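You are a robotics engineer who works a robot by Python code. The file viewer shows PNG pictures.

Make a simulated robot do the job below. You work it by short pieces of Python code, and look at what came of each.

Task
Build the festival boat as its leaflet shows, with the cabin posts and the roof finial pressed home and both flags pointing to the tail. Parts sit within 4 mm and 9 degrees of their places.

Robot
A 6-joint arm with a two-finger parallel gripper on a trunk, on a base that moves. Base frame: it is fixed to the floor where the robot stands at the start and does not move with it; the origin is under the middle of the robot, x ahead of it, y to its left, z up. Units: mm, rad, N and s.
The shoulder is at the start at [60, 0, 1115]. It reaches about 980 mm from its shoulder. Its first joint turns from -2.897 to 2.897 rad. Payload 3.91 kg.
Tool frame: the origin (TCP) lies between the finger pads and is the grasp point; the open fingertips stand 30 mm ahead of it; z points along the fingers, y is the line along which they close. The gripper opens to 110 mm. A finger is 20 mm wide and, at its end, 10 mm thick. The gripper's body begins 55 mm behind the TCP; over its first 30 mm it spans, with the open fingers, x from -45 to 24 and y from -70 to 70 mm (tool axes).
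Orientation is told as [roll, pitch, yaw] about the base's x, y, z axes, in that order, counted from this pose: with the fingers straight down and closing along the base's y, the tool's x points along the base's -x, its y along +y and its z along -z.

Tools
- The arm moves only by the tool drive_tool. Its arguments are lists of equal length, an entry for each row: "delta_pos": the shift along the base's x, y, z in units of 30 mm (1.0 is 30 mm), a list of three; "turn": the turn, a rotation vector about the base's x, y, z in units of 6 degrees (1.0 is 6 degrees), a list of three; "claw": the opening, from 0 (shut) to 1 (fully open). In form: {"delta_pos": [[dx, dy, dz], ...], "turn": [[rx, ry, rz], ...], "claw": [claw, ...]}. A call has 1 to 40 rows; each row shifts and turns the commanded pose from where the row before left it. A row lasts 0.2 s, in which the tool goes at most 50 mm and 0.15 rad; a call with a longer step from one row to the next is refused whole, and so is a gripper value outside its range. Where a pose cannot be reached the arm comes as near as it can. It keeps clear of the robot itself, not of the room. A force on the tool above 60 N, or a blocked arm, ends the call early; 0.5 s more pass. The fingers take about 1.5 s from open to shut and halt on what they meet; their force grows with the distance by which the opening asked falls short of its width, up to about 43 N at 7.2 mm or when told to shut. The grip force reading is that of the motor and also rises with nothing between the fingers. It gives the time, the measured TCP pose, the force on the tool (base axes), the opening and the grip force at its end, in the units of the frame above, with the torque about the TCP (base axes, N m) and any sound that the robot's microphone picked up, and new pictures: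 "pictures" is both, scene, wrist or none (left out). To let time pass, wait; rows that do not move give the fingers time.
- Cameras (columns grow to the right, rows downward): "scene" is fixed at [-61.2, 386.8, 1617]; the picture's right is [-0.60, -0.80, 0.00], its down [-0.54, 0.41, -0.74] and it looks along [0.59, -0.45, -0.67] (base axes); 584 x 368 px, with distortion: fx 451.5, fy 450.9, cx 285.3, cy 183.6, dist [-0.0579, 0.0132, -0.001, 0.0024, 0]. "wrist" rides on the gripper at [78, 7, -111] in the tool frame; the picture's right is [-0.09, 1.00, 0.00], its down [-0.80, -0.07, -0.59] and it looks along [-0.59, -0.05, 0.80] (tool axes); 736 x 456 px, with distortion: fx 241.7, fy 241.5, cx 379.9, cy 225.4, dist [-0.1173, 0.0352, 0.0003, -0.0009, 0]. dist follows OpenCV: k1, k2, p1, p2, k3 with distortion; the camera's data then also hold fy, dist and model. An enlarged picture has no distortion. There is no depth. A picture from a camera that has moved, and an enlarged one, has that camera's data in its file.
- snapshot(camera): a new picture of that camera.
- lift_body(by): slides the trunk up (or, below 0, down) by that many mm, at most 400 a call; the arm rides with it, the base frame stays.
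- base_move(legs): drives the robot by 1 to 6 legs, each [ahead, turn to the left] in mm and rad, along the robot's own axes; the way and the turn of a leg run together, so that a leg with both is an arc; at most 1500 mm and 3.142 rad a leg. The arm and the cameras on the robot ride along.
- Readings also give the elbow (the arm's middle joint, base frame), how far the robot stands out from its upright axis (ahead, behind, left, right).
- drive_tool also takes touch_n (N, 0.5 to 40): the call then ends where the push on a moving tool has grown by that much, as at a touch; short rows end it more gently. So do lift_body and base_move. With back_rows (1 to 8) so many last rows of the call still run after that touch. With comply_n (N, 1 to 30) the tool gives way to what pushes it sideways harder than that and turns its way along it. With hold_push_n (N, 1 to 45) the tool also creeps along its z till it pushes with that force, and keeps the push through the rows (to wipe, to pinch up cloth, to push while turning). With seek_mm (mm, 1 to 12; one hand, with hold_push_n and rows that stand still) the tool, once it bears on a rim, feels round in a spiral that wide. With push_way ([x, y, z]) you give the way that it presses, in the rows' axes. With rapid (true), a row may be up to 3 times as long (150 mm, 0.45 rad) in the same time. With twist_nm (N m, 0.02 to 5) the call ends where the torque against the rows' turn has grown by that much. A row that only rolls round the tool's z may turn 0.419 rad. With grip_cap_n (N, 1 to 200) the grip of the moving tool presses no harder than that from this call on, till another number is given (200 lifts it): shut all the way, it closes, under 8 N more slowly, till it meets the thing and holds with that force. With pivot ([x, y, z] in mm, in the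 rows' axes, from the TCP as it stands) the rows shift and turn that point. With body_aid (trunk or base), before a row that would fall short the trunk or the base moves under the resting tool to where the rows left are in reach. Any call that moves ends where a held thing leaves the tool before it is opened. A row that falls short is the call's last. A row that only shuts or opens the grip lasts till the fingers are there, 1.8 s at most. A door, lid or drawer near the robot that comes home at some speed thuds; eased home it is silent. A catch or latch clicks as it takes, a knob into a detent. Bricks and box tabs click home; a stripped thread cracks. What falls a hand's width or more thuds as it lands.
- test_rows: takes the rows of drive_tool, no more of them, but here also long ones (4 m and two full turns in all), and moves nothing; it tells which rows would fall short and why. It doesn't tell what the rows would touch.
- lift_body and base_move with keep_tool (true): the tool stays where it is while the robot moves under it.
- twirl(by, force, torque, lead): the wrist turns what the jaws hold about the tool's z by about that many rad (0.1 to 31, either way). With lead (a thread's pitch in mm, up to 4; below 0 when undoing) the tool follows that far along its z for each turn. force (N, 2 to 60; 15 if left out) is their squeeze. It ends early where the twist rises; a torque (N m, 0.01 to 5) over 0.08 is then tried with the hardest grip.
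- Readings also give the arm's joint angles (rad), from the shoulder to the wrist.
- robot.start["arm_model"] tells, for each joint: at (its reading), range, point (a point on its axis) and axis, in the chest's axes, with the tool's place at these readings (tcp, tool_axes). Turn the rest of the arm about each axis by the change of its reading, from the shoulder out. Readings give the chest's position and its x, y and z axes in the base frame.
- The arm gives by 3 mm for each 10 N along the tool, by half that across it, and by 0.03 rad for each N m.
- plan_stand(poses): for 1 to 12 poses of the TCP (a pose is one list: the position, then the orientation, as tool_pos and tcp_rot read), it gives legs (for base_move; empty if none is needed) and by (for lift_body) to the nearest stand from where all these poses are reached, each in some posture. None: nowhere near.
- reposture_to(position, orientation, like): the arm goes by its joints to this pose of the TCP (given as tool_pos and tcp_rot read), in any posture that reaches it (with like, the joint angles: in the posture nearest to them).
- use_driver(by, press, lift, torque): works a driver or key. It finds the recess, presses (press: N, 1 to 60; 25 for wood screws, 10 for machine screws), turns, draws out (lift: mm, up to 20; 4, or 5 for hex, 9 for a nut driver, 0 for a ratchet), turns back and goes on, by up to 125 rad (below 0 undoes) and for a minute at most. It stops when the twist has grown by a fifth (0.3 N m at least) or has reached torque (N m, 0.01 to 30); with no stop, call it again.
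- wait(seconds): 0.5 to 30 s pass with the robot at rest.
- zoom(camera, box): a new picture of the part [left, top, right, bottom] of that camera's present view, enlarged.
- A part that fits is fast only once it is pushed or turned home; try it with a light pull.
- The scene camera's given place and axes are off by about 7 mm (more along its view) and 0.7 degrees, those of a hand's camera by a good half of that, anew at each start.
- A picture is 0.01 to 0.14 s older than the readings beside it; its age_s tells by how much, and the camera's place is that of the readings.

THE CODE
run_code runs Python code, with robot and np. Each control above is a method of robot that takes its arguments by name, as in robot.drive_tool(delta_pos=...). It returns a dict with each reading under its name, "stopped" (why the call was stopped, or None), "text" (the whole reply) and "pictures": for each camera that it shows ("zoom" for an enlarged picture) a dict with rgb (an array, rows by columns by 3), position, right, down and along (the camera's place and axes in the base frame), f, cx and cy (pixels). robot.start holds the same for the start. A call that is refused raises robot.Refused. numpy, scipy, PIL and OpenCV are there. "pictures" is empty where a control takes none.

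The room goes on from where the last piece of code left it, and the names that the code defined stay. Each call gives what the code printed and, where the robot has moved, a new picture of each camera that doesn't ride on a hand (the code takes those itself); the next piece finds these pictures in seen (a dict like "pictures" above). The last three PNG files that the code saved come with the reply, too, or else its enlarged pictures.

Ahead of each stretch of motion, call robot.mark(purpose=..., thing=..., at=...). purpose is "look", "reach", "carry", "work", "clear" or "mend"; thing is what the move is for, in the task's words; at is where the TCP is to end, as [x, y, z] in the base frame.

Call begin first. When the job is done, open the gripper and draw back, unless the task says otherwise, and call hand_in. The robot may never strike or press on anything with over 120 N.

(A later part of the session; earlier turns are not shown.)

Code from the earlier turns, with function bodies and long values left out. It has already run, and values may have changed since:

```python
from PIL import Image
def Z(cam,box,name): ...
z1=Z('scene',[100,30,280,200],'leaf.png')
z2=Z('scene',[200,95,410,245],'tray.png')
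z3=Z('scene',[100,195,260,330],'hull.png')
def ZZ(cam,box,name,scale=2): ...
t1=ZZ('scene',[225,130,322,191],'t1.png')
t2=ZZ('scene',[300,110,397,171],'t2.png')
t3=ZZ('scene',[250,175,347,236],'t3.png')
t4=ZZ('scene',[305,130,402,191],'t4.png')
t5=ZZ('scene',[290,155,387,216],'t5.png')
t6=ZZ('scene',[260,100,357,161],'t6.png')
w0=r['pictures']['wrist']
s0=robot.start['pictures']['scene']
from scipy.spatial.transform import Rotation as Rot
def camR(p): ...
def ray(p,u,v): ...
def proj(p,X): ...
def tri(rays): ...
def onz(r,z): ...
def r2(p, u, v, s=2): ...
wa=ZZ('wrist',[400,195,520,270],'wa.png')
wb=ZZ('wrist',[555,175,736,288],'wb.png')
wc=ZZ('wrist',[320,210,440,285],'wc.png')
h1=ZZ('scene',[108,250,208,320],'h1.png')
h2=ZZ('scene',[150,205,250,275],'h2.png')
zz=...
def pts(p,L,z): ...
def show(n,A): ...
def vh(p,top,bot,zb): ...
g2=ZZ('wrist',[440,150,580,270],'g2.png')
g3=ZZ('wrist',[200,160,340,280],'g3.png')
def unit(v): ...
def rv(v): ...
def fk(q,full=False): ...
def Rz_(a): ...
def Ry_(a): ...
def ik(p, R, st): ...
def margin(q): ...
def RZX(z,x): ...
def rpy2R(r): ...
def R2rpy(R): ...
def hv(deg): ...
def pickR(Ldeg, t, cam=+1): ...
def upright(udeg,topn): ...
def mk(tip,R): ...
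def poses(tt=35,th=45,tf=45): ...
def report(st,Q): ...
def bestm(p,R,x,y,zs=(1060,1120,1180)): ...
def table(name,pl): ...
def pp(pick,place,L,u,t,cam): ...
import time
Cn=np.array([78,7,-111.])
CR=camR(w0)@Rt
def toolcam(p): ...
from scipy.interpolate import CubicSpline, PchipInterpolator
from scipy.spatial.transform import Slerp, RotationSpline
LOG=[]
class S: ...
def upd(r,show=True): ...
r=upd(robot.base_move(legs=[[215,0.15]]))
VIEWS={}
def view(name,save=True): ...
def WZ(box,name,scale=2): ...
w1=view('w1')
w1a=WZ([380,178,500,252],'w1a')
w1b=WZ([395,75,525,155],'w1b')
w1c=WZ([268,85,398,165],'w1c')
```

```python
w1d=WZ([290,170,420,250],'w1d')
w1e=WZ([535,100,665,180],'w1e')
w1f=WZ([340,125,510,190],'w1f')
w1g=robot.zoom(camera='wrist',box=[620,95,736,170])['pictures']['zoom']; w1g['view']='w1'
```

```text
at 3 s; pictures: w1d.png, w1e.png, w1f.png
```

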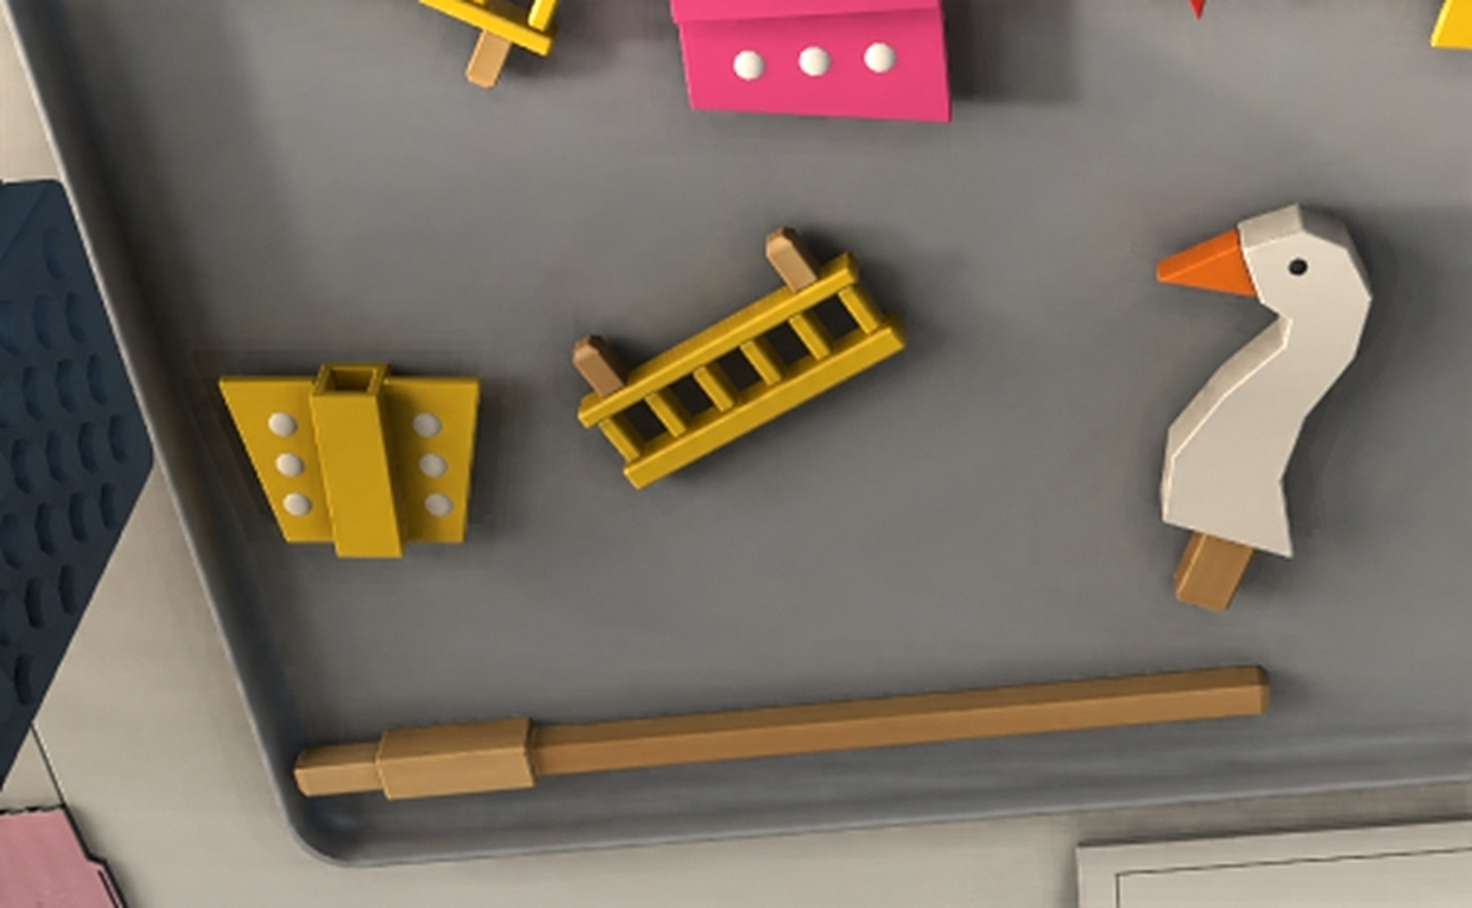

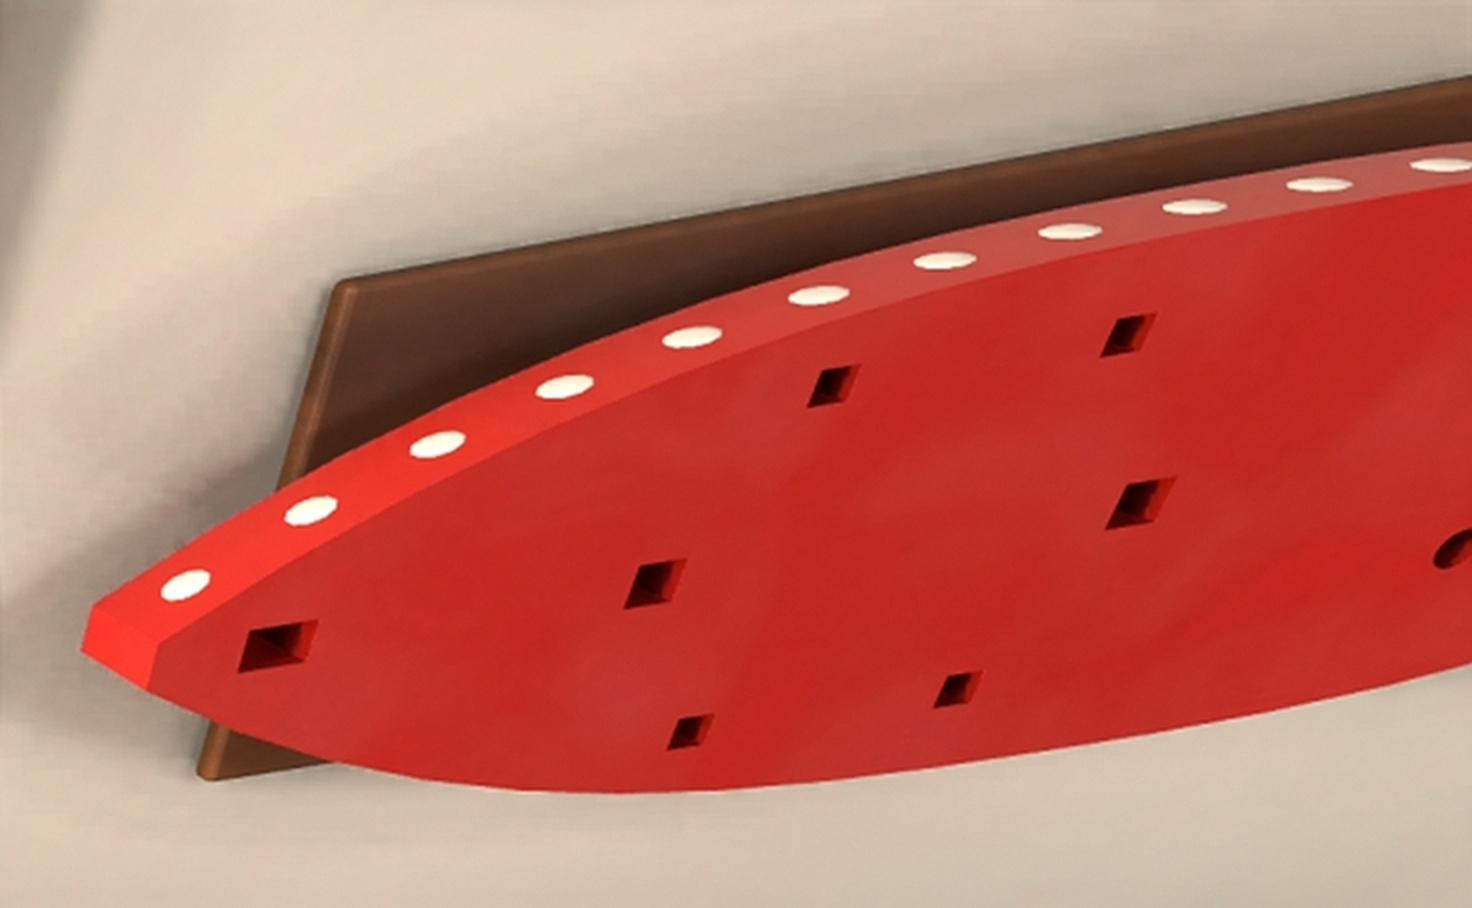

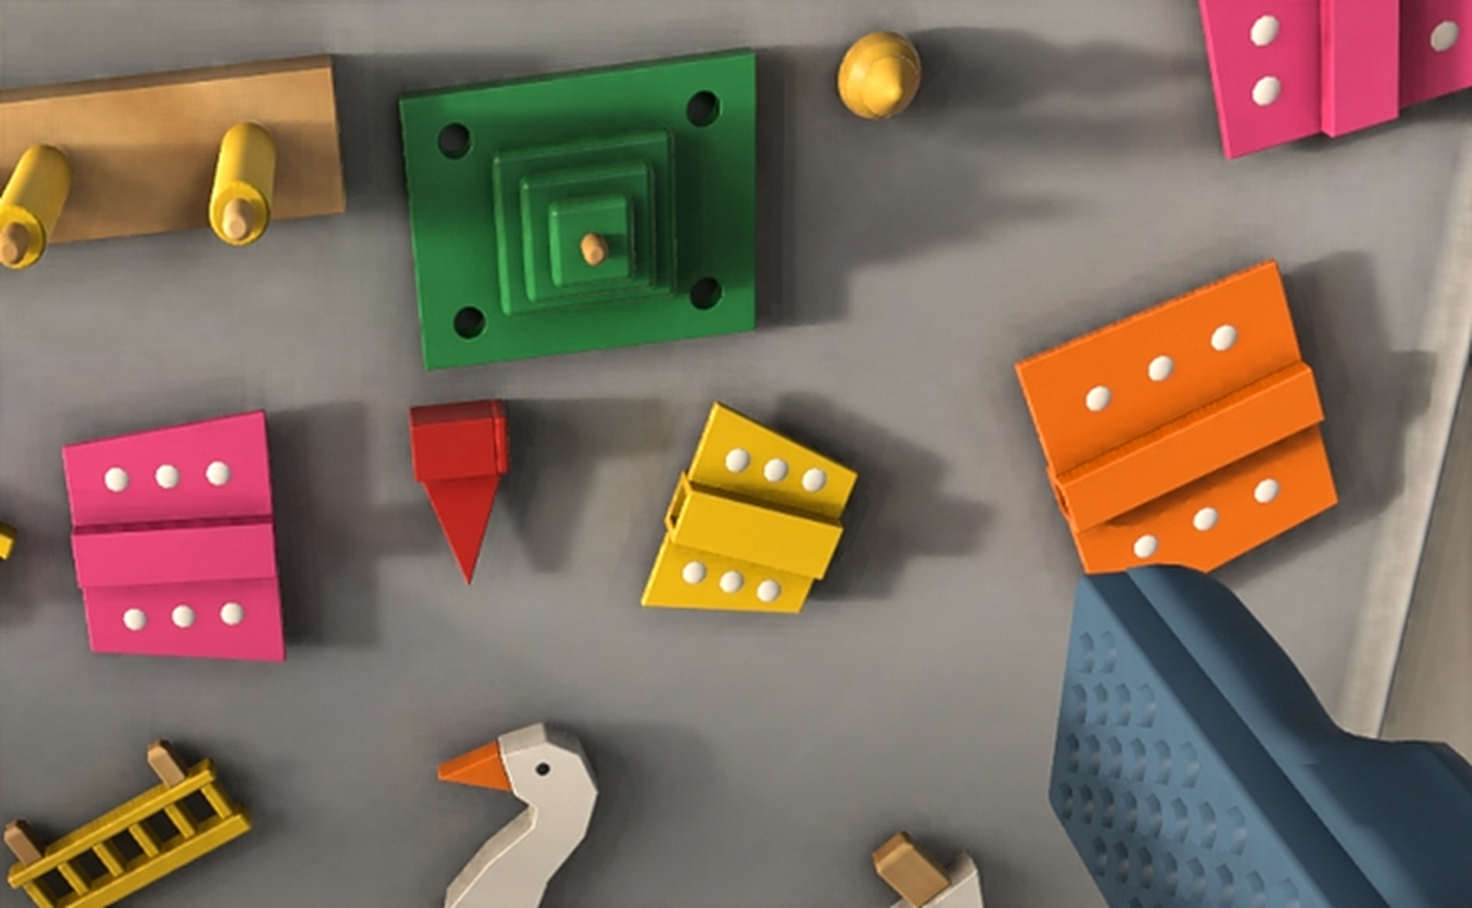

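```python
from scipy.optimize import least_squares
for p in (z1,z2,z3,t1,t2,t3,t4,t5,t6,h1,h2,s0): p['view']='scene'
for p in (wa,wb,wc,g2,g3,w0): p['view']='w0'
OBS=[]; FOBS=[]
def ob(p,d,s=2,sig=1.5):
    for k,(u,v) in d.items(): OBS.append((p,k,np.array([(u+.5)/s-.5,(v+.5)/s-.5]),sig/s))
def fob(p,X,uv,s=2,sig=2.): FOBS.append((p,np.array(X,float),(np.array(uv)+.5)/s-.5,sig/s))
ob(wa,{'fin':(878,563),'rfa':(644,550),'rfb':(361,610),'rfA':(700,500),'rfA0':(692,477),'rfB':(296,585)})
ob(t5,{'fin':(368,457),'rfa':(468,425),'rfb':(619,304),'rfc':(326,344),'rfA':(472,474),'rfA0':(470,494),'rfB':(684,300),'rfC':(261,354),'rfD':(476,186)})
ob(w1f,{'rfa':(703,108),'rfb':(454,140),'rfc':(705,293),'rfd':(469,322),'rfA':(755,54),'rfB':(400,100),'rfC':(755,328),'rfD':(426,370),'f1tip':(469,584),
  'o1':(1098,398),'o2':(1160,368),'o3':(1224,337),'o4':(1145,546),'o5':(1205,519),'o6':(1266,490),
  'y1':(737,460),'y2':(776,469),'y3':(814,479),'y4':(693,572),'y5':(731,581),'y6':(768,590),
  'q1':(116,479),'q2':(167,476),'q3':(218,473),'q4':(134,619),'q5':(183,616),'q6':(232,613)})
ob(t3,{'o1':(409,237),'o2':(385,281),'o3':(359,327),'o4':(228,190),'o5':(202,234),'o6':(175,279),
  'k1':(648,496),'k2':(596,473),'k3':(544,451),'k4':(555,607),'k5':(502,583),'k6':(450,560)})
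ob(w1b,{'k1':(991,330),'k2':(993,404),'k3':(995,476),'k4':(1211,260),'k5':(1209,337),'k6':(1208,411),'fin':(551,489)})
ob(t1,{'y1':(951,579),'y2':(912,592),'y3':(873,605),'y4':(889,503),'y5':(850,515),'y6':(811,528),'td1':(315,408),'td2':(259,380),'td3':(204,355),'eye':(846,320),
  'tA':(144,327),'tB':(232,332),'tD':(370,391),'tE':(361,468),'tH':(140,344),'h1':(645,193),'h2':(758,166),'h3':(798,198),'h8':(892,311),'h9':(867,340),'h11':(778,333),'h13':(738,258),'h14':(708,222)})
ob(w1a,{'td1':(863,444),'td2':(865,513),'td3':(872,577),'eye':(294,195),'tA':(876,649),'tB':(818,586),'tD':(797,432),'tE':(916,342),'tH':(906,627),
  'h1':(288,504),'h2':(152,465),'h3':(160,400),'h8':(237,177),'h9':(298,156),'h11':(373,229),'h13':(303,355),'h14':(277,425)})
ob(t2,{'q1':(498,544),'q2':(463,566),'q3':(429,588),'q4':(381,477),'q5':(348,498),'q6':(314,521),'z1':(438,184),'z2':(410,167),'z3':(384,150),'z4':(356,226),'z5':(329,209),'z6':(302,192)})
ob(w1d,{'z1':(282,424),'z2':(289,464),'z3':(296,503),'z4':(427,424),'z5':(432,464),'z6':(438,503)})
ob(wc,{'f2tip':(213,524),'blk':(1197,414),'blk0':(1187,364)})
ob(t4,{'f2tip':(1095,247),'blk':(580,564),'blk0':(574,613),'f1tip':(94,399),'blk2':(1013,228),'blk3':(473,510)})
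ob(w1c,{'f2tip':(157,347),'blk':(1245,323),'blk0':(1243,308),'blk2':(258,433),'blk3':(1259,504)})
ob(wb,{k:v[0] for k,v in zz.items()})
ob(h1,{'pA':(449,466),'pB':(321,358),'pC':(672,285),'pD':(544,184),'m1':(845,45),'r1':(1012,73),'ts':(203.5,556)})
ob(h2,{'pD':(91,662),'m1':(397,521),'r1':(568,549),'r2':(736,410),'r3':(353,396),'r4':(523,265),'m2':(688,288),'hs':(905,116.5)})
ob(w1e,{'hs':(278.5,646),'m2':(655,584),'m1':(1140.5,503),'r1':(1128,335),'r2':(834,386),'r3':(958,689),'r4':(690,732)})
fob(g2,(10,55,30),(391,181));fob(g2,(-10,55,30),(367,372));fob(g3,(10,-55,30),(946,209));fob(g3,(-10,-55,30),(1006,390))
CAL=dict(scene=np.zeros(6),mount=np.zeros(6),views={},pts={})
def corr(p,cal=None):
    cal=cal or CAL; q=dict(p); R=camR(p)
    d=cal['scene'] if p['view']=='scene' else cal['mount']+cal['views'].get(p['view'],np.zeros(6))
    q['position']=np.array(p['position'])+R.T@d[:3]; q['right'],q['down'],q['along']=rv(d[3:]*1e-3)@R; return q
def tcam(p,cal=None):
    cal=cal or CAL; q=dict(p); d=cal['mount']
    q['position']=Cn+CR.T@d[:3]; q['right'],q['down'],q['along']=rv(d[3:]*1e-3)@CR; return q
EXTRA=[]
def BA(vs=(0.5,1.0),usef=True,verbose=True):
    names=sorted({o[1] for o in OBS if len({x[0]['view'] for x in OBS if x[1]==o[1]})>1}); vw=sorted({o[0]['view'] for o in OBS}-{'scene'})
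    X0=[CAL['pts'][n] if n in CAL['pts'] else tri([ray(corr(o[0]),*o[2]) for o in OBS if o[1]==n])[0] for n in names]
    x0=np.concatenate([CAL['scene'],CAL['mount']]+[CAL['views'].get(v,np.zeros(6)) for v in vw]+X0)
    G={}
    for o in OBS:
        if o[1] in names: G.setdefault(id(o[0]),[]).append(o)
    def un(x):
        return dict(scene=x[:6],mount=x[6:12],views={v:x[12+6*i:18+6*i] for i,v in enumerate(vw)},pts=dict(zip(names,x[12+6*len(vw):].reshape(-1,3))))
    def res(x):
        c=un(x); out=[]
        for g in G.values():
            out.append(((proj(corr(g[0][0],c),[c['pts'][o[1]] for o in g])-[o[2] for o in g])/np.array([[o[3]] for o in g])).ravel())
        if usef:
            for p,X,uv,s in FOBS: out.append((proj(tcam(p,c),X)[0]-uv)/s/2)
        out+= [c['scene']/[6,6,9,8,8,8],c['mount']/[3,3,4,5,5,5]]+[d/np.repeat(vs,3) for d in c['views'].values()]
        for f in EXTRA: out.append(np.atleast_1d(f(c)))
        return np.concatenate(out)
    s=least_squares(res,x0,loss='soft_l1',f_scale=2.5); CAL.update(un(s.x))
    if verbose:
        print('rms',np.sqrt(np.mean(s.fun**2)),'scene',CAL['scene'],'mount',CAL['mount'])
        for v in vw: print(v,CAL['views'][v])
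        for g in G.values():
            for o in g:
                e=(proj(corr(o[0]),CAL['pts'][o[1]])[0]-o[2])/o[3]
                if np.abs(e).max()>2.5: print('  big',o[0]['view'],o[1],e)
        print('fing',[(proj(tcam(p),X)[0]-uv)*2 for p,X,uv,s in FOBS])
    return s
s=BA(usef=False)
for k,v in CAL['pts'].items(): print(k,v,end='; ')
```

```text
rms 0.35212989049002413 scene [-0.55  0.72  0.46 -9.39  0.12  2.93] mount [-0.42  0.08 -0.26 -0.09 -3.53 -2.98]
w0 [-0.    0.09 -0.2   0.06 -1.02 -0.49]
w1 [-0.01 -0.09  0.19 -0.06  0.86  0.37]
fing [array([-26.05,  23.66]), array([-27.35,  24.62]), array([ 5.06, 14.03]), array([ 5.65, 14.6 ])]
blk [ 564.77 -316.08  822.  ]; blk0 [ 564.98 -316.23  807.31]; blk2 [ 594.13 -487.87  820.58]; blk3 [ 594.56 -311.36  820.16]; eye [ 733.06 -248.62  817.67]; f1tip [ 683.79 -273.43  813.39]; f2tip [ 582.62 -505.55  813.85]; fin [ 561.71 -196.64  831.12]; h1 [ 803.11 -240.76  816.91]; h11 [ 739.33 -232.91  817.35]; h13 [ 767.5  -242.46  817.9 ]; h14 [ 783.85 -245.49  817.66]; h2 [ 794.86 -269.07  817.58]; h3 [ 779.29 -269.1   817.44]; h8 [ 729.89 -259.7   817.44]; h9 [ 725.42 -248.8   816.52]; hs [610.35  42.78 852.41]; k1 [ 534.21 -120.66  815.29]; k2 [ 545.8  -116.23  815.28]; k3 [ 557.47 -111.7   815.06]; k4 [521.03 -86.11 815.44]; k5 [532.74 -81.67 815.35]; k6 [544.31 -77.15 815.28]; m1 [573.78 187.84 852.78]; m2 [594.22 107.61 852.46]; o1 [ 626.58 -128.55  814.74]; o2 [ 618.53 -116.05  814.87]; o3 [ 610.51 -103.22  814.75]; o4 [ 662.33 -105.93  814.77]; o5 [654.37 -93.27 814.72]; o6 [646.27 -80.55 814.59]; pA [525.62 297.14 853.14]; pB [564.39 306.9  853.09]; pC [539.06 243.92 852.92]; pD [577.72 253.66 852.98]; q1 [ 662.04 -362.54  813.88]; q2 [ 660.56 -350.06  813.93]; q3 [ 658.88 -337.64  814.2 ]; q4 [ 698.91 -357.86  813.66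]; q5 [ 696.97 -345.38  814.18]; q6 [ 695.33 -332.99  813.97]; r1 [546.13 163.36 852.73]; r2 [557.86 116.87 852.63]; r3 [609.93 179.56 852.62]; r4 [621.61 132.94 852.62]; rfA [ 557.91 -224.53  813.65]; rfA0 [ 557.43 -224.44  807.63]; rfB [ 572.26 -300.51  813.74]; rfC [ 615.95 -213.26  812.97]; rfD [ 630.56 -289.41  813.67]; rfa [ 569.5  -233.92  813.94]; rfb [ 579.69 -287.75  813.98]; rfc [ 608.81 -226.38  813.84]; tA [ 831.46 -113.89  817.39]; tB [ 816.72 -129.57  817.23]; tD [ 778.97 -143.01  817.66]; tE [ 756.59 -125.18  818.16]; tH [ 825.32 -109.22  817.97]; td1 [ 781.15 -129.21  817.62]; td2 [ 797.75 -124.6   817.44]; td3 [ 813.29 -119.31  817.59]; y1 [ 647.21 -211.85  814.73]; y2 [ 648.82 -201.94  814.86]; y3 [ 650.66 -192.18  814.84]; y4 [ 676.74 -217.43  814.38]; y5 [ 678.45 -207.46  814.64]; y6 [ 680.3  -197.61  814.5 ]; z1 [ 785.66 -453.93  813.2 ]; z2 [ 795.73 -453.4   813.13]; z3 [ 805.26 -452.71  813.59]; z4 [ 783.67 -423.86  813.42]; z5 [ 793.68 -423.45  813.31]; z6 [ 803.46 -422.75  813.48];
at 3 s; pictures: none, as the robot has not moved
```

```python
s=BA(usef=True)
def cr(p,u,v,s=2): return r2(corr(p),u,v,s)
def cpts(p,L,z): return np.array([onz(cr(p,u,v),z) for u,v in L])
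Pn=CAL['pts']; print({k:Pn[k] for k in ('td1','blk0','m1','eye')})
zt=np.mean([Pn[k][2] for k in ('tA','tB','tD','tE','tH')])
T1=cpts(t1,[(144,327),(232,332),(310,362),(370,391),(361,468),(290,443),(215,400),(140,344)],zt)
T2=cpts(w1a,[(876,649),(818,586),(800,508),(797,432),(916,342),(929,425),(924,525),(906,627)],zt)
print(T1,T2)
print(cpts(w1a,[(833,395),(877,361),(818,301),(778,337)],zt-1))
print('leaflet',cpts(w1a,[(59,815),(1300,728)],804), 'rim',cpts(w1a,[(0,778),(1270,675)],819))
def mkpath(W,v=42.,w=0.125,ramp=3.):
    P_=np.array([a for a,b in W],float); Rs=Rot.from_matrix([b for a,b in W])
    d=[max(np.linalg.norm(P_[i+1]-P_[i])/v,(Rs[i+1]*Rs[i].inv()).magnitude()/w,1e-3) for i in range(len(W)-1)]
    s=np.r_[0,np.cumsum(d)]
    fp=PchipInterpolator(s,P_,axis=0) if len(W)>2 else (lambda t:P_[0]+np.outer(t/s[-1],P_[1]-P_[0]))
    fr=RotationSpline(s,Rs) if len(W)>2 else Slerp(s,Rs)
    ss=np.linspace(0,s[-1],600); pp_=fp(ss); rr=fr(ss)
    dm=np.maximum(np.linalg.norm(np.diff(pp_,axis=0),axis=1)/v,(rr[1:]*rr[:-1].inv()).magnitude()/w); m=np.r_[0,np.cumsum(dm+1e-9)]
    ramp=min(ramp,max(m[-1]*1.5,0.5)); n=max(int(np.ceil(m[-1]+ramp)),2)
    t=(np.arange(n)+.5); sp=np.minimum(1,np.minimum(t,n-t)/ramp); u=np.r_[0,np.cumsum(sp)]; u=u/u[-1]*m[-1]
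    sq=np.clip(np.interp(u,m,ss),0,s[-1]); return fp(sq),fr(sq)
def rows(Pp,Rr):
    return np.diff(Pp,axis=0)/30, (Rr[1:]*Rr[:-1].inv()).as_rotvec()/np.radians(6)
def qtrack(Pp,Rr,q=None,st=None):
    q=S.q.copy() if q is None else q; out=[]
    for p,R in zip(Pp,Rr.as_matrix()):
        c=ik(p,R,st or S.st)
        if not c: out.append(np.full(7,np.nan)); continue
        c=[q+((x-q+np.pi)%(2*np.pi)-np.pi) for x in c]; q=min(c,key=lambda x:np.abs(x-q).sum()); out.append(q)
    return np.array(out)
def plan(W,test=True,**k):
    Pp,Rr=mkpath([(S.pc,S.Rc)]+list(W),**k); Q_=qtrack(Pp,Rr)
    print('rows',len(Pp)-1,'min margin %.2f'%min(margin(q) for q in Q_),'max dq %.2f'%np.abs(np.diff(Q_,axis=0)).max(),'min|q6| %.2f'%np.abs(Q_[:,5]).min(),'end q',Q_[-1])
    if test:
        d,t=rows(Pp,Rr)
        if len(d)<=40: print(robot.test_rows(delta_pos=d.tolist(),turn=t.tolist(),claw=[float(S.claw)]*len(d))['text'][:500])
    return Pp,Rr,Q_
def run(Pp,Rr,claw=None,span=(0,1),show=True,**k):
    d,t=rows(Pp,Rr); n=len(d)
    if claw is None: c=np.full(n,S.claw)
    else: c=S.claw+(claw-S.claw)*np.clip(((np.arange(n)+1)/n-span[0])/(span[1]-span[0]),0,1)
    for i in range(0,n,40):
        r=robot.drive_tool(delta_pos=d[i:i+40].tolist(),turn=t[i:i+40].tolist(),claw=np.clip(c[i:i+40],0,1).tolist(),**k); upd(r,show)
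        S.claw=float(c[min(i+39,n-1)])
        ex=[l for l in r['text'].split('\n') if l.split(':')[0] not in KEYS]
        if ex: print('  >>',ex)
        if r['stopped']: S.pc=S.p.copy();S.Rc=S.R.copy(); return r
    S.pc=Pp[-1].copy(); S.Rc=Rr[-1].as_matrix()
    if show: print('  read-cmd',S.p-S.pc,Rot.from_matrix(S.R@S.Rc.T).as_rotvec()*1000)
    return r
KEYS={l.split(':')[0] for l in S.r['text'].split('\n')}
def go(W,claw=None,span=(0,1),v=42.,w=0.125,ramp=3.,**k):
    Pp,Rr=mkpath([(S.pc,S.Rc)]+list(W),v=v,w=w,ramp=ramp); return run(Pp,Rr,claw,span,**k)
def campose(p):
    R=camR(p).T@CR; return np.array(p['position'])-R@Cn,R
print(campose(w1),S.p)
pf,Rf=fk(S.q); print(Rz_(S.st[2])@pf+[S.st[0],S.st[1],S.st[3]])
```

```text
rms 0.38012034329865824 scene [-2.22 -0.26  3.21 -8.54  0.32  1.93] mount [-1.49  1.3   3.81 -0.35 -4.19 -4.23]
w0 [ 0.21 -0.01 -0.17 -0.15 -1.28 -0.32]
w1 [-0.23 -0.03  0.14  0.07  0.98  0.52]
fing [array([ 1.09, -0.68]), array([-2.74,  6.95]), array([-0.58, -5.76]), array([2.04, 0.76])]
{'td1': array([ 785.06, -129.67,  814.68]), 'blk0': array([ 568.51, -316.82,  804.16]), 'm1': array([577.6 , 187.86, 850.29]), 'eye': array([ 736.84, -249.22,  814.6 ])}
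[[ 834.86 -114.15  814.74]
 [ 820.69 -129.81  814.74]
 [ 800.08 -138.26  814.74]
 [ 782.58 -143.45  814.74]
 [ 760.48 -125.92  814.74]
 [ 777.87 -117.86  814.74]
 [ 801.59 -112.61  814.74]
 [ 829.94 -109.9   814.74]] [[ 835.4  -114.42  814.74]
 [ 820.02 -130.37  814.74]
 [ 800.99 -138.6   814.74]
 [ 782.98 -143.44  814.74]
 [ 761.03 -125.29  814.74]
 [ 779.73 -117.82  814.74]
 [ 803.57 -112.58  814.74]
 [ 829.33 -109.63  814.74]]
[[ 774.62 -138.01  813.74]
 [ 766.36 -131.34  813.74]
 [ 753.74 -145.99  813.74]
 [ 762.18 -151.81  813.74]]
leaflet [[ 900.76 -279.9   804.  ]
 [ 859.21  -11.76  804.  ]] rim [[ 878.12 -294.66  819.  ]
 [ 833.9   -32.53  819.  ]]
(array([ 557.16, -317.03, 1177.49]), array([[-0.99, -0.15, -0.  ],
       [-0.15,  0.99,  0.  ],
       [ 0.  ,  0.  , -1.  ]])) [ 557.7 -317.3 1175.7]
[ 556.93 -317.05 1175.68]
at 3 s; pictures: none, as the robot has not moved
```

```python
S.pc=np.array([557.1,-317.1,1177.0]); S.Rc=campose(w1)[1]; S.claw=1.0
FL=804.3
Rg=pickR(14,27,1); tipT=np.array([791.8,-127.9,FL+1+10*np.sin(np.radians(27))])
pg=tipT-30*Rg[:,2]; pre=pg-50*Rg[:,2]
W=[(pre-[40,8,-70],Rg),(pre,Rg)]
W=[(pre,Rg)]
Pp,Rr,Q_=plan(W)
robot.mark(purpose='reach',thing='tail',at=pg.tolist())
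r=run(Pp,Rr,claw=0.42,span=(0.1,0.9))
w2=view('w2'); print(campose(w2)[0]-S.pc,Rot.from_matrix(campose(w2)[1]@S.Rc.T).as_rotvec()*1000)
c=proj(corr(w2),tipT)[0]; w2a=WZ([c[0]-100,c[1]-62,c[0]+100,c[1]+62],'w2a')
sa=ZZ('scene',[170,30,340,190],'sa.png'); sa['view']='scene'
```

```text
rows 14 min margin 0.57 max dq 0.12 min|q6| 0.87 end q [ 0.34  1.12  0.    1.29 -0.21  1.17 -0.3 ]
every row is in reach
t 6.5 stop: None p [829.6, -117.4, 880.1] rot [-0.003, 0.47, 0.245] F [0.0, 0.0, 0.9] M [0.0, -0.01, 0.03] open 45.8 gf 0.0 q [0.335, 1.126, 0.0, 1.292, -0.208, 1.164, -0.3] chest [219.6, 11.5, 1175.7]
  >> ["joints allow a turn about the tool's z of: [3.316, -2.618]"]
  read-cmd [ 2.56  1.71 -1.02] [-2.29 -1.85  2.01]
w2 cam in tool [  78.52    6.24 -110.21] drot [-1.32 -0.33 -0.57]
[ 1.76  0.79 -1.52] [-2.1  -0.5   1.45]
at 7 s; pictures: scene, w2.png, w2a.png, sa.png
```

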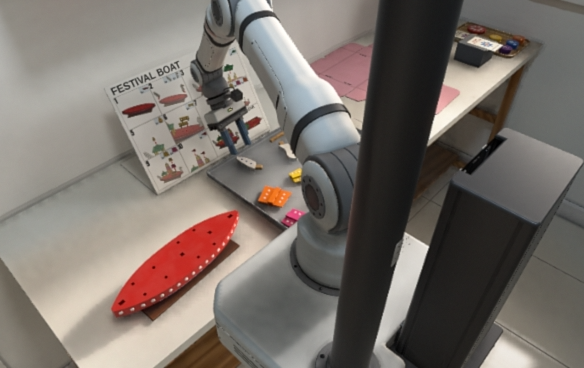

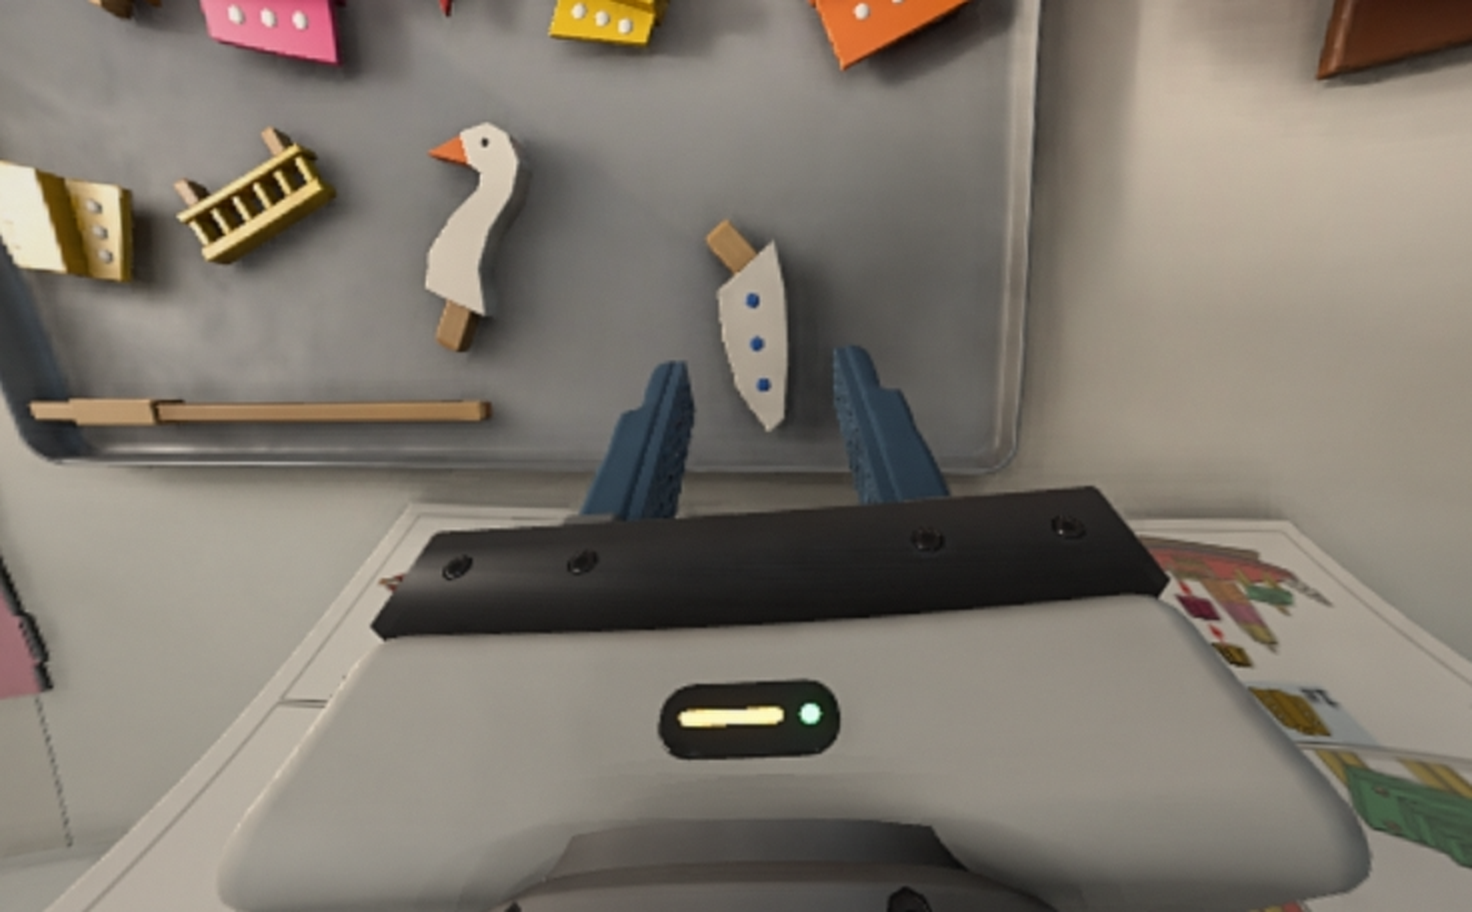

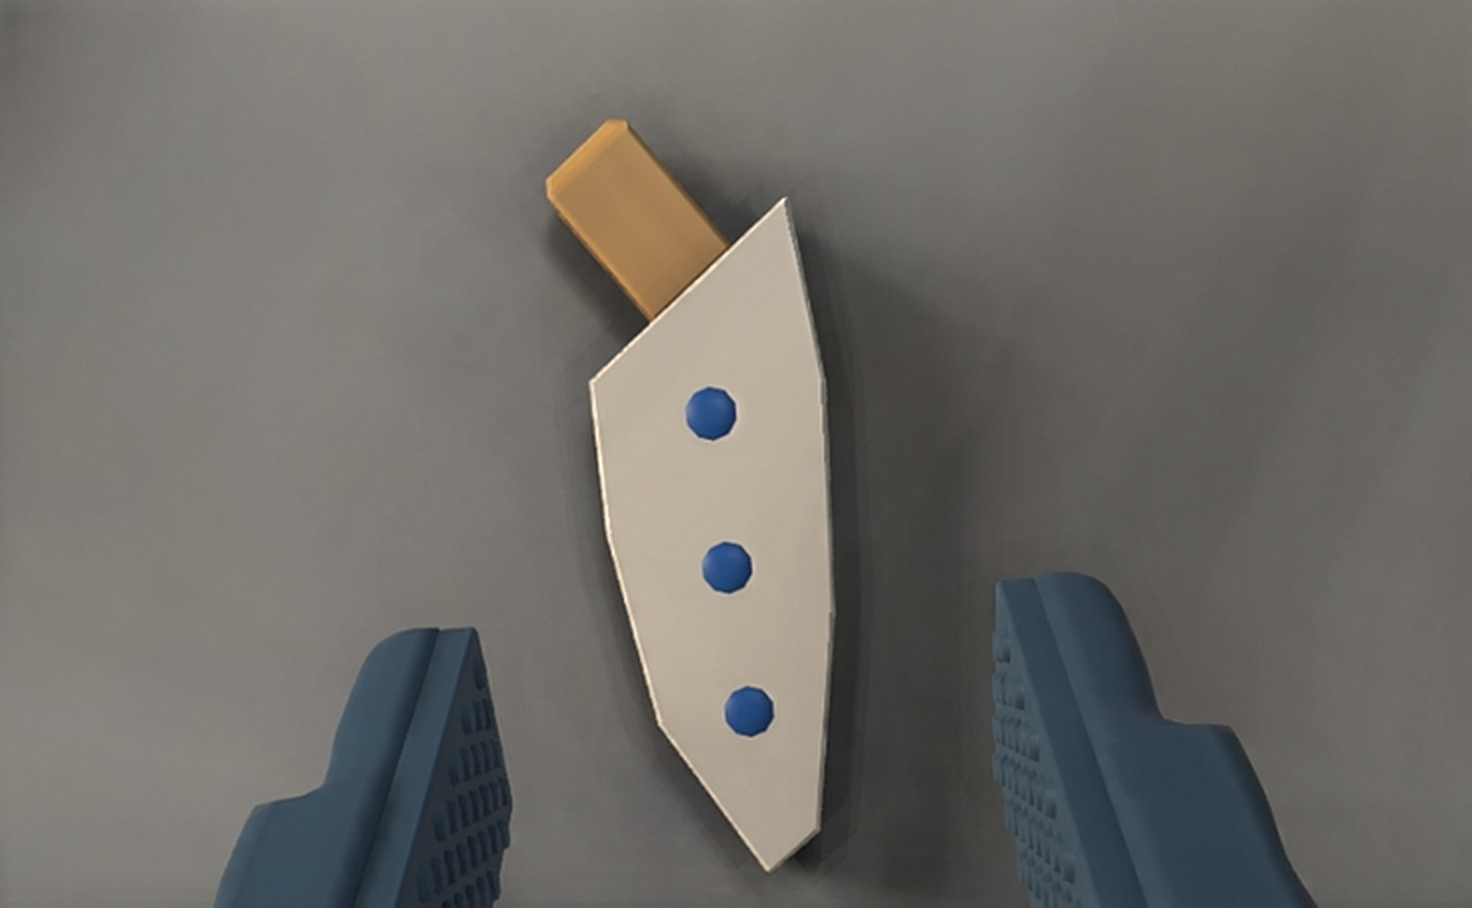

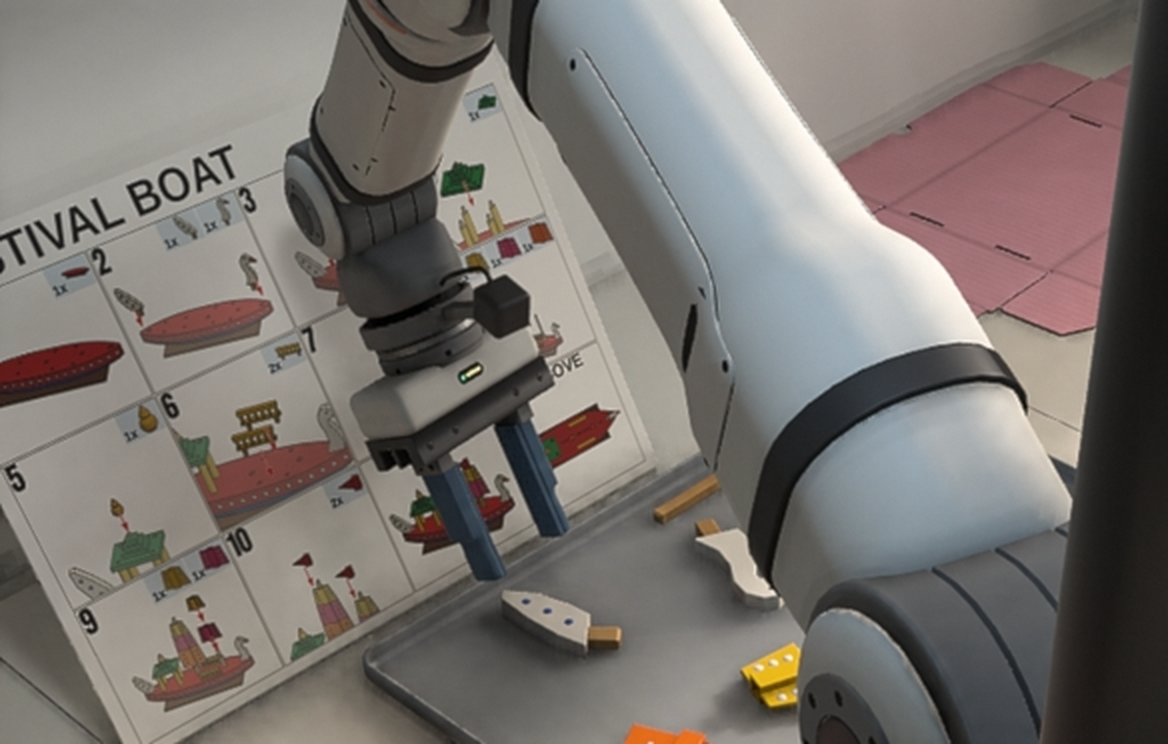

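```python
w2b=WZ([150,45,380,190],'w2b')
w2c=WZ([90,0,460,120],'w2c')
sb=ZZ('scene',[212,132,288,180],'sb.png'); sb['view']='scene'
```

```text
at 7 s; pictures: w2b.png, w2c.png, sb.png
```

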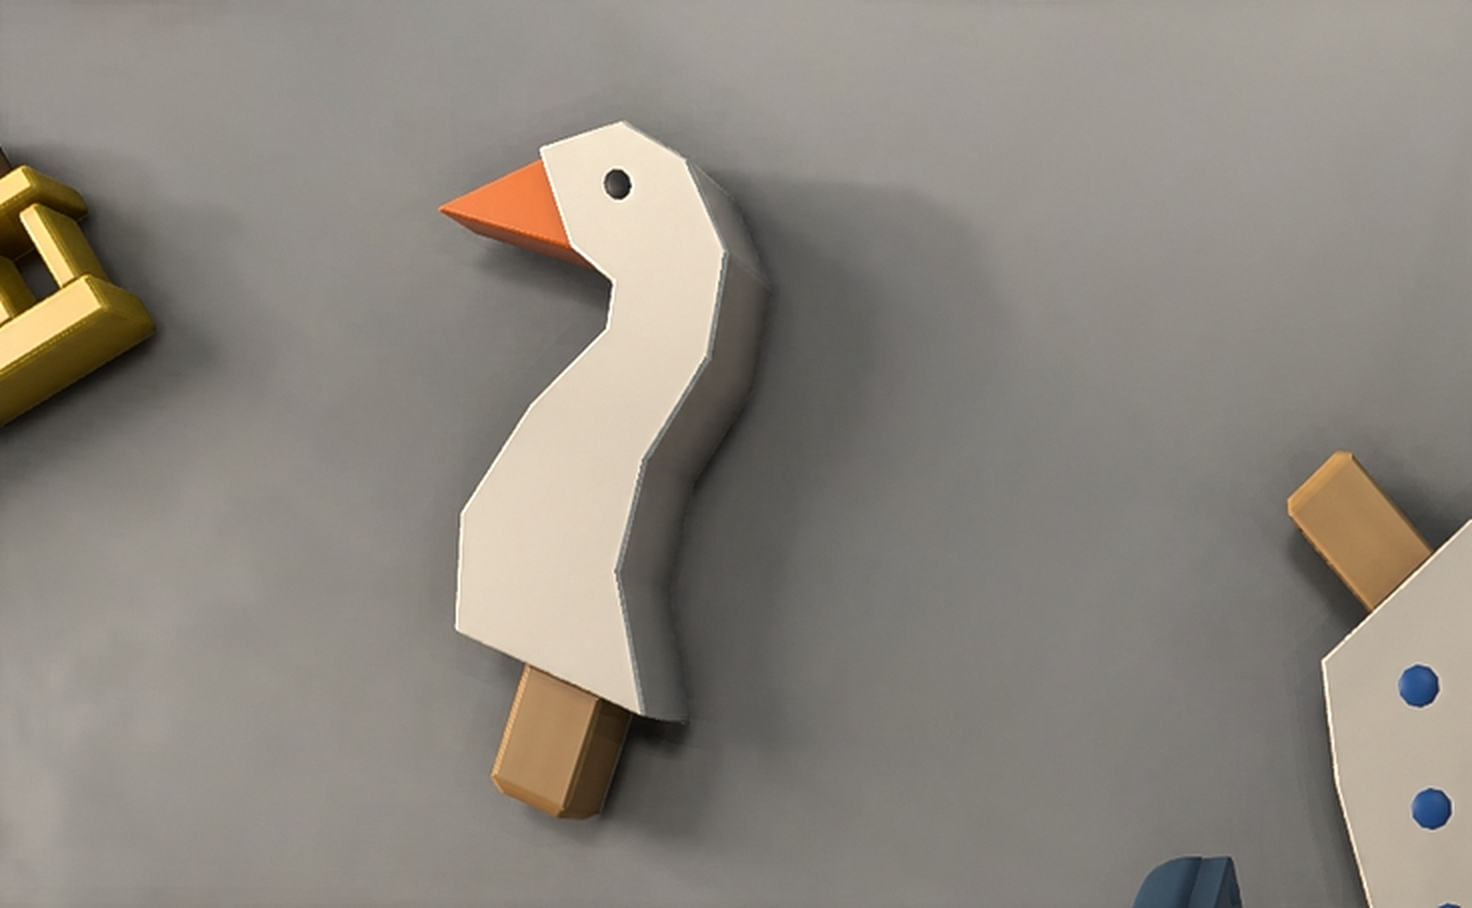

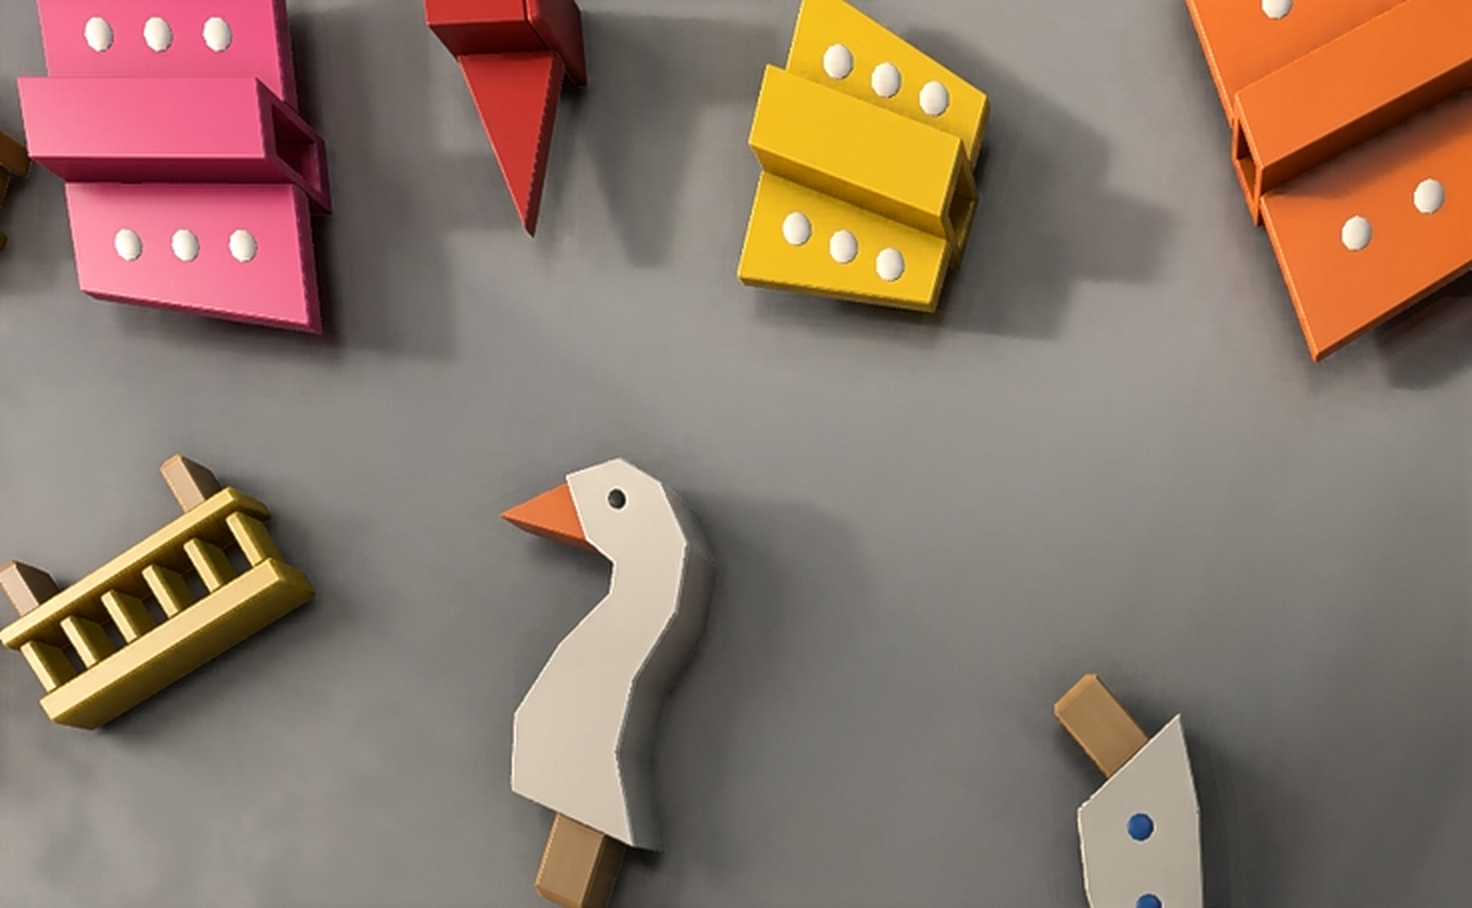

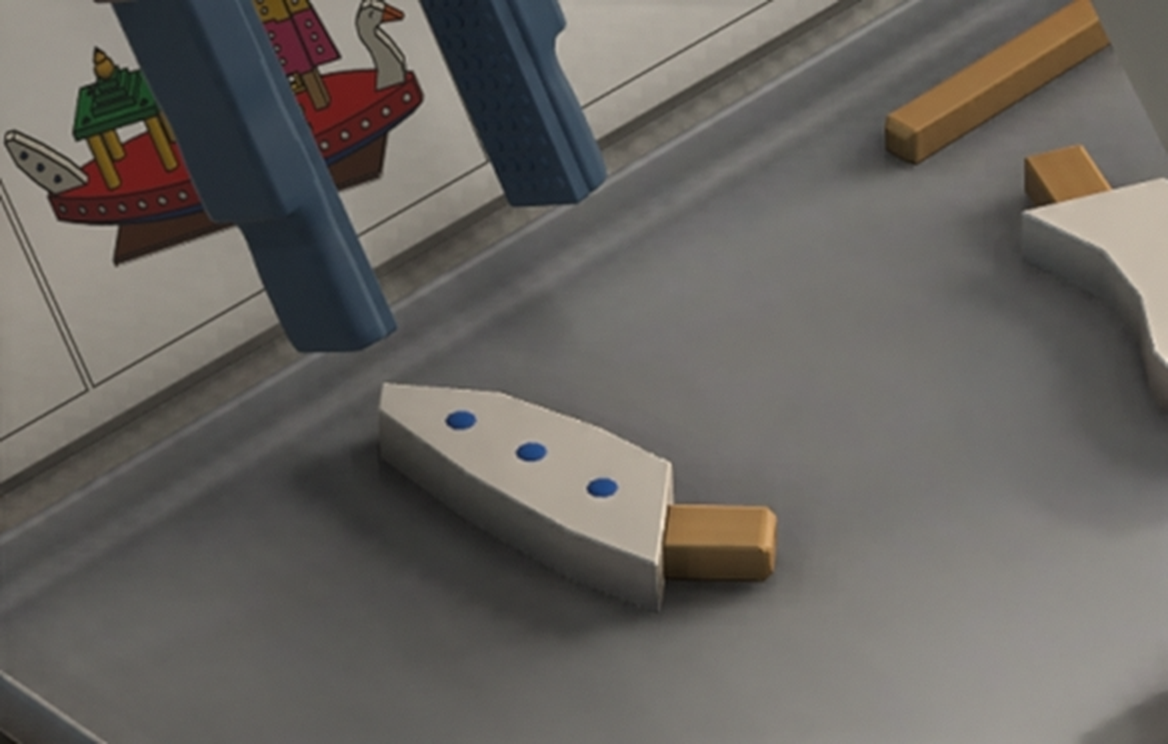

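```python
ob(w2a,{'td1':(711,413),'td2':(727,567),'td3':(749,711),'tA':(767,871),'tB':(658,723),'tD':(590,382),'tE':(785,198),'tH':(820,828)})
ob(w2b,{'eye':(617,184),'h1':(642,712),'h2':(456,629),'h3':(461,514),'h8':(541,148),'h9':(623,122),'h11':(725,252),'h13':(643,461),'h14':(617,571)})
ob(w2c,{'q1':(98,34),'q2':(158,34),'q3':(217,33),'q4':(128,244),'q5':(185,245),'q6':(243,245),'y1':(838,61),'y2':(886,79),'y3':(934,98),'y4':(797,228),'y5':(843,246),'y6':(890,264),'o4':(1356,233),'o5':(1429,196),'f1tip':(531,232)})
fob(w2a,(10,22.9,30),(997,582));fob(w2a,(10,-22.9,30),(473,627))
SF=[(sb,'w2',np.array([-10,-22.9,30]),(np.array([512,205])+.5)/2-.5),(sb,'w2',np.array([10,-22.9,30]),(np.array([577,203])+.5)/2-.5)]
VIEWS['w0']=dict(p=w0)
def toolpose(v,cal=None):
    c=corr(VIEWS[v]['p'],cal); t=tcam(VIEWS[v]['p'],cal); R=camR(c).T@camR(t); return c['position']-R@t['position'],R
CAL['misc']=np.zeros(2)
def fX(X,c): return X+[0,np.sign(X[1])*c['misc'][0],0]
def BA(vs=(0.6,1.2),verbose=True):
    names=sorted({o[1] for o in OBS if len({x[0]['view'] for x in OBS if x[1]==o[1]})>1}); vw=sorted({o[0]['view'] for o in OBS}-{'scene'})
    X0=[CAL['pts'][n] if n in CAL['pts'] else tri([ray(corr(o[0]),*o[2]) for o in OBS if o[1]==n])[0] for n in names]
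    x0=np.concatenate([CAL['misc'],CAL['scene'],CAL['mount']]+[CAL['views'].get(v,np.zeros(6)) for v in vw]+X0)
    G={}
    for o in OBS:
        if o[1] in names: G.setdefault(id(o[0]),[]).append(o)
    def un(x):
        m=x[:2];x=x[2:]
        return dict(misc=m,scene=x[:6],mount=x[6:12],views={v:x[12+6*i:18+6*i] for i,v in enumerate(vw)},pts=dict(zip(names,x[12+6*len(vw):].reshape(-1,3))))
    def res(x):
        c=un(x); out=[]
        for g in G.values():
            out.append(((proj(corr(g[0][0],c),[c['pts'][o[1]] for o in g])-[o[2] for o in g])/np.array([[o[3]] for o in g])).ravel())
        for p,X,uv,s in FOBS: out.append((proj(tcam(p,c),fX(X,c))[0]-uv)/s/1.5)
        for p,v,X,uv in SF:
            tp,tR=toolpose(v,c); out.append((proj(corr(p,c),tp+tR@fX(X,c))[0]-uv)/1.0)
        out+= [c['misc']/1.0,c['scene']/[6,6,9,8,8,8],c['mount']/[3,3,4,5,5,5]]+[d/np.repeat(vs,3) for d in c['views'].values()]
        for f in EXTRA: out.append(np.atleast_1d(f(c)))
        return np.concatenate(out)
    s=least_squares(res,x0,loss='soft_l1',f_scale=2.5,max_nfev=25); CAL.update(un(s.x))
    if verbose:
        print('rms',np.sqrt(np.mean(s.fun**2)),'scene',CAL['scene'],'mount',CAL['mount'],'misc',CAL['misc'])
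        for v in vw: print(v,CAL['views'][v])
        for g in G.values():
            for o in g:
                e=(proj(corr(o[0]),CAL['pts'][o[1]])[0]-o[2])/o[3]
                if np.abs(e).max()>2.5: print('  big',o[0]['view'],o[1],e)
        print('fing',[(proj(tcam(p),fX(X,CAL))[0]-uv)*2 for p,X,uv,s in FOBS])
        print('sf',[(proj(corr(p),toolpose(v)[0]+toolpose(v)[1]@fX(X,CAL))[0]-uv)*2 for p,v,X,uv in SF])
    return s
t0=time.time(); s=BA(); print(time.time()-t0)
Pn=CAL['pts']
for k in ('tA','tB','tD','tE','tH','td1','h1','h2','h9','blk0','rfA0','rfA','m1','pA','hs','k1','z1'): print(k,Pn[k])
print(toolpose('w2')[0],S.pc,S.p)
```

```text
rms 0.4220035673152963 scene [ -5.73   1.86   0.58 -11.47  -3.37   0.42] mount [-0.78  1.7   0.73 -0.17 -0.14 -5.5 ] misc [1.19 0.  ]
w0 [ 0.15 -0.13 -0.22 -0.42 -1.18 -0.27]
w1 [-0.52  0.14  0.33  0.53  1.49  0.72]
w2 [ 0.27 -0.07 -0.13 -0.23 -0.29 -0.23]
fing [array([0.99, 0.08]), array([-1.62,  4.18]), array([-1.71, -2.35]), array([0.43, 0.13]), array([ 0.29, -1.05]), array([-0.41, -0.84])]
sf [array([-3.19,  1.18]), array([ 0.91, -0.15])]
5.187533140182495
tA [ 835.96 -116.39  815.84]
tB [ 820.87 -131.96  815.89]
tD [ 783.9  -145.51  815.46]
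tE [ 761.24 -127.02  816.07]
tH [ 829.82 -111.28  816.38]
td1 [ 785.32 -131.4   816.15]
h1 [ 806.71 -243.44  815.88]
h2 [ 799.21 -271.88  815.64]
h9 [ 728.82 -251.17  815.41]
blk0 [ 567.89 -318.21  805.51]
rfA0 [ 560.71 -226.05  805.67]
rfA [ 561.16 -226.12  811.74]
m1 [578.72 187.74 850.48]
pA [530.74 297.63 850.77]
hs [614.82  42.02 850.36]
k1 [ 537.77 -121.73  813.26]
z1 [ 788.83 -457.38  811.92]
[ 828.63 -118.04  879.7 ] [ 827.04 -119.11  881.12] [ 829.6 -117.4  880.1]
at 7 s; pictures: none, as the robot has not moved
```

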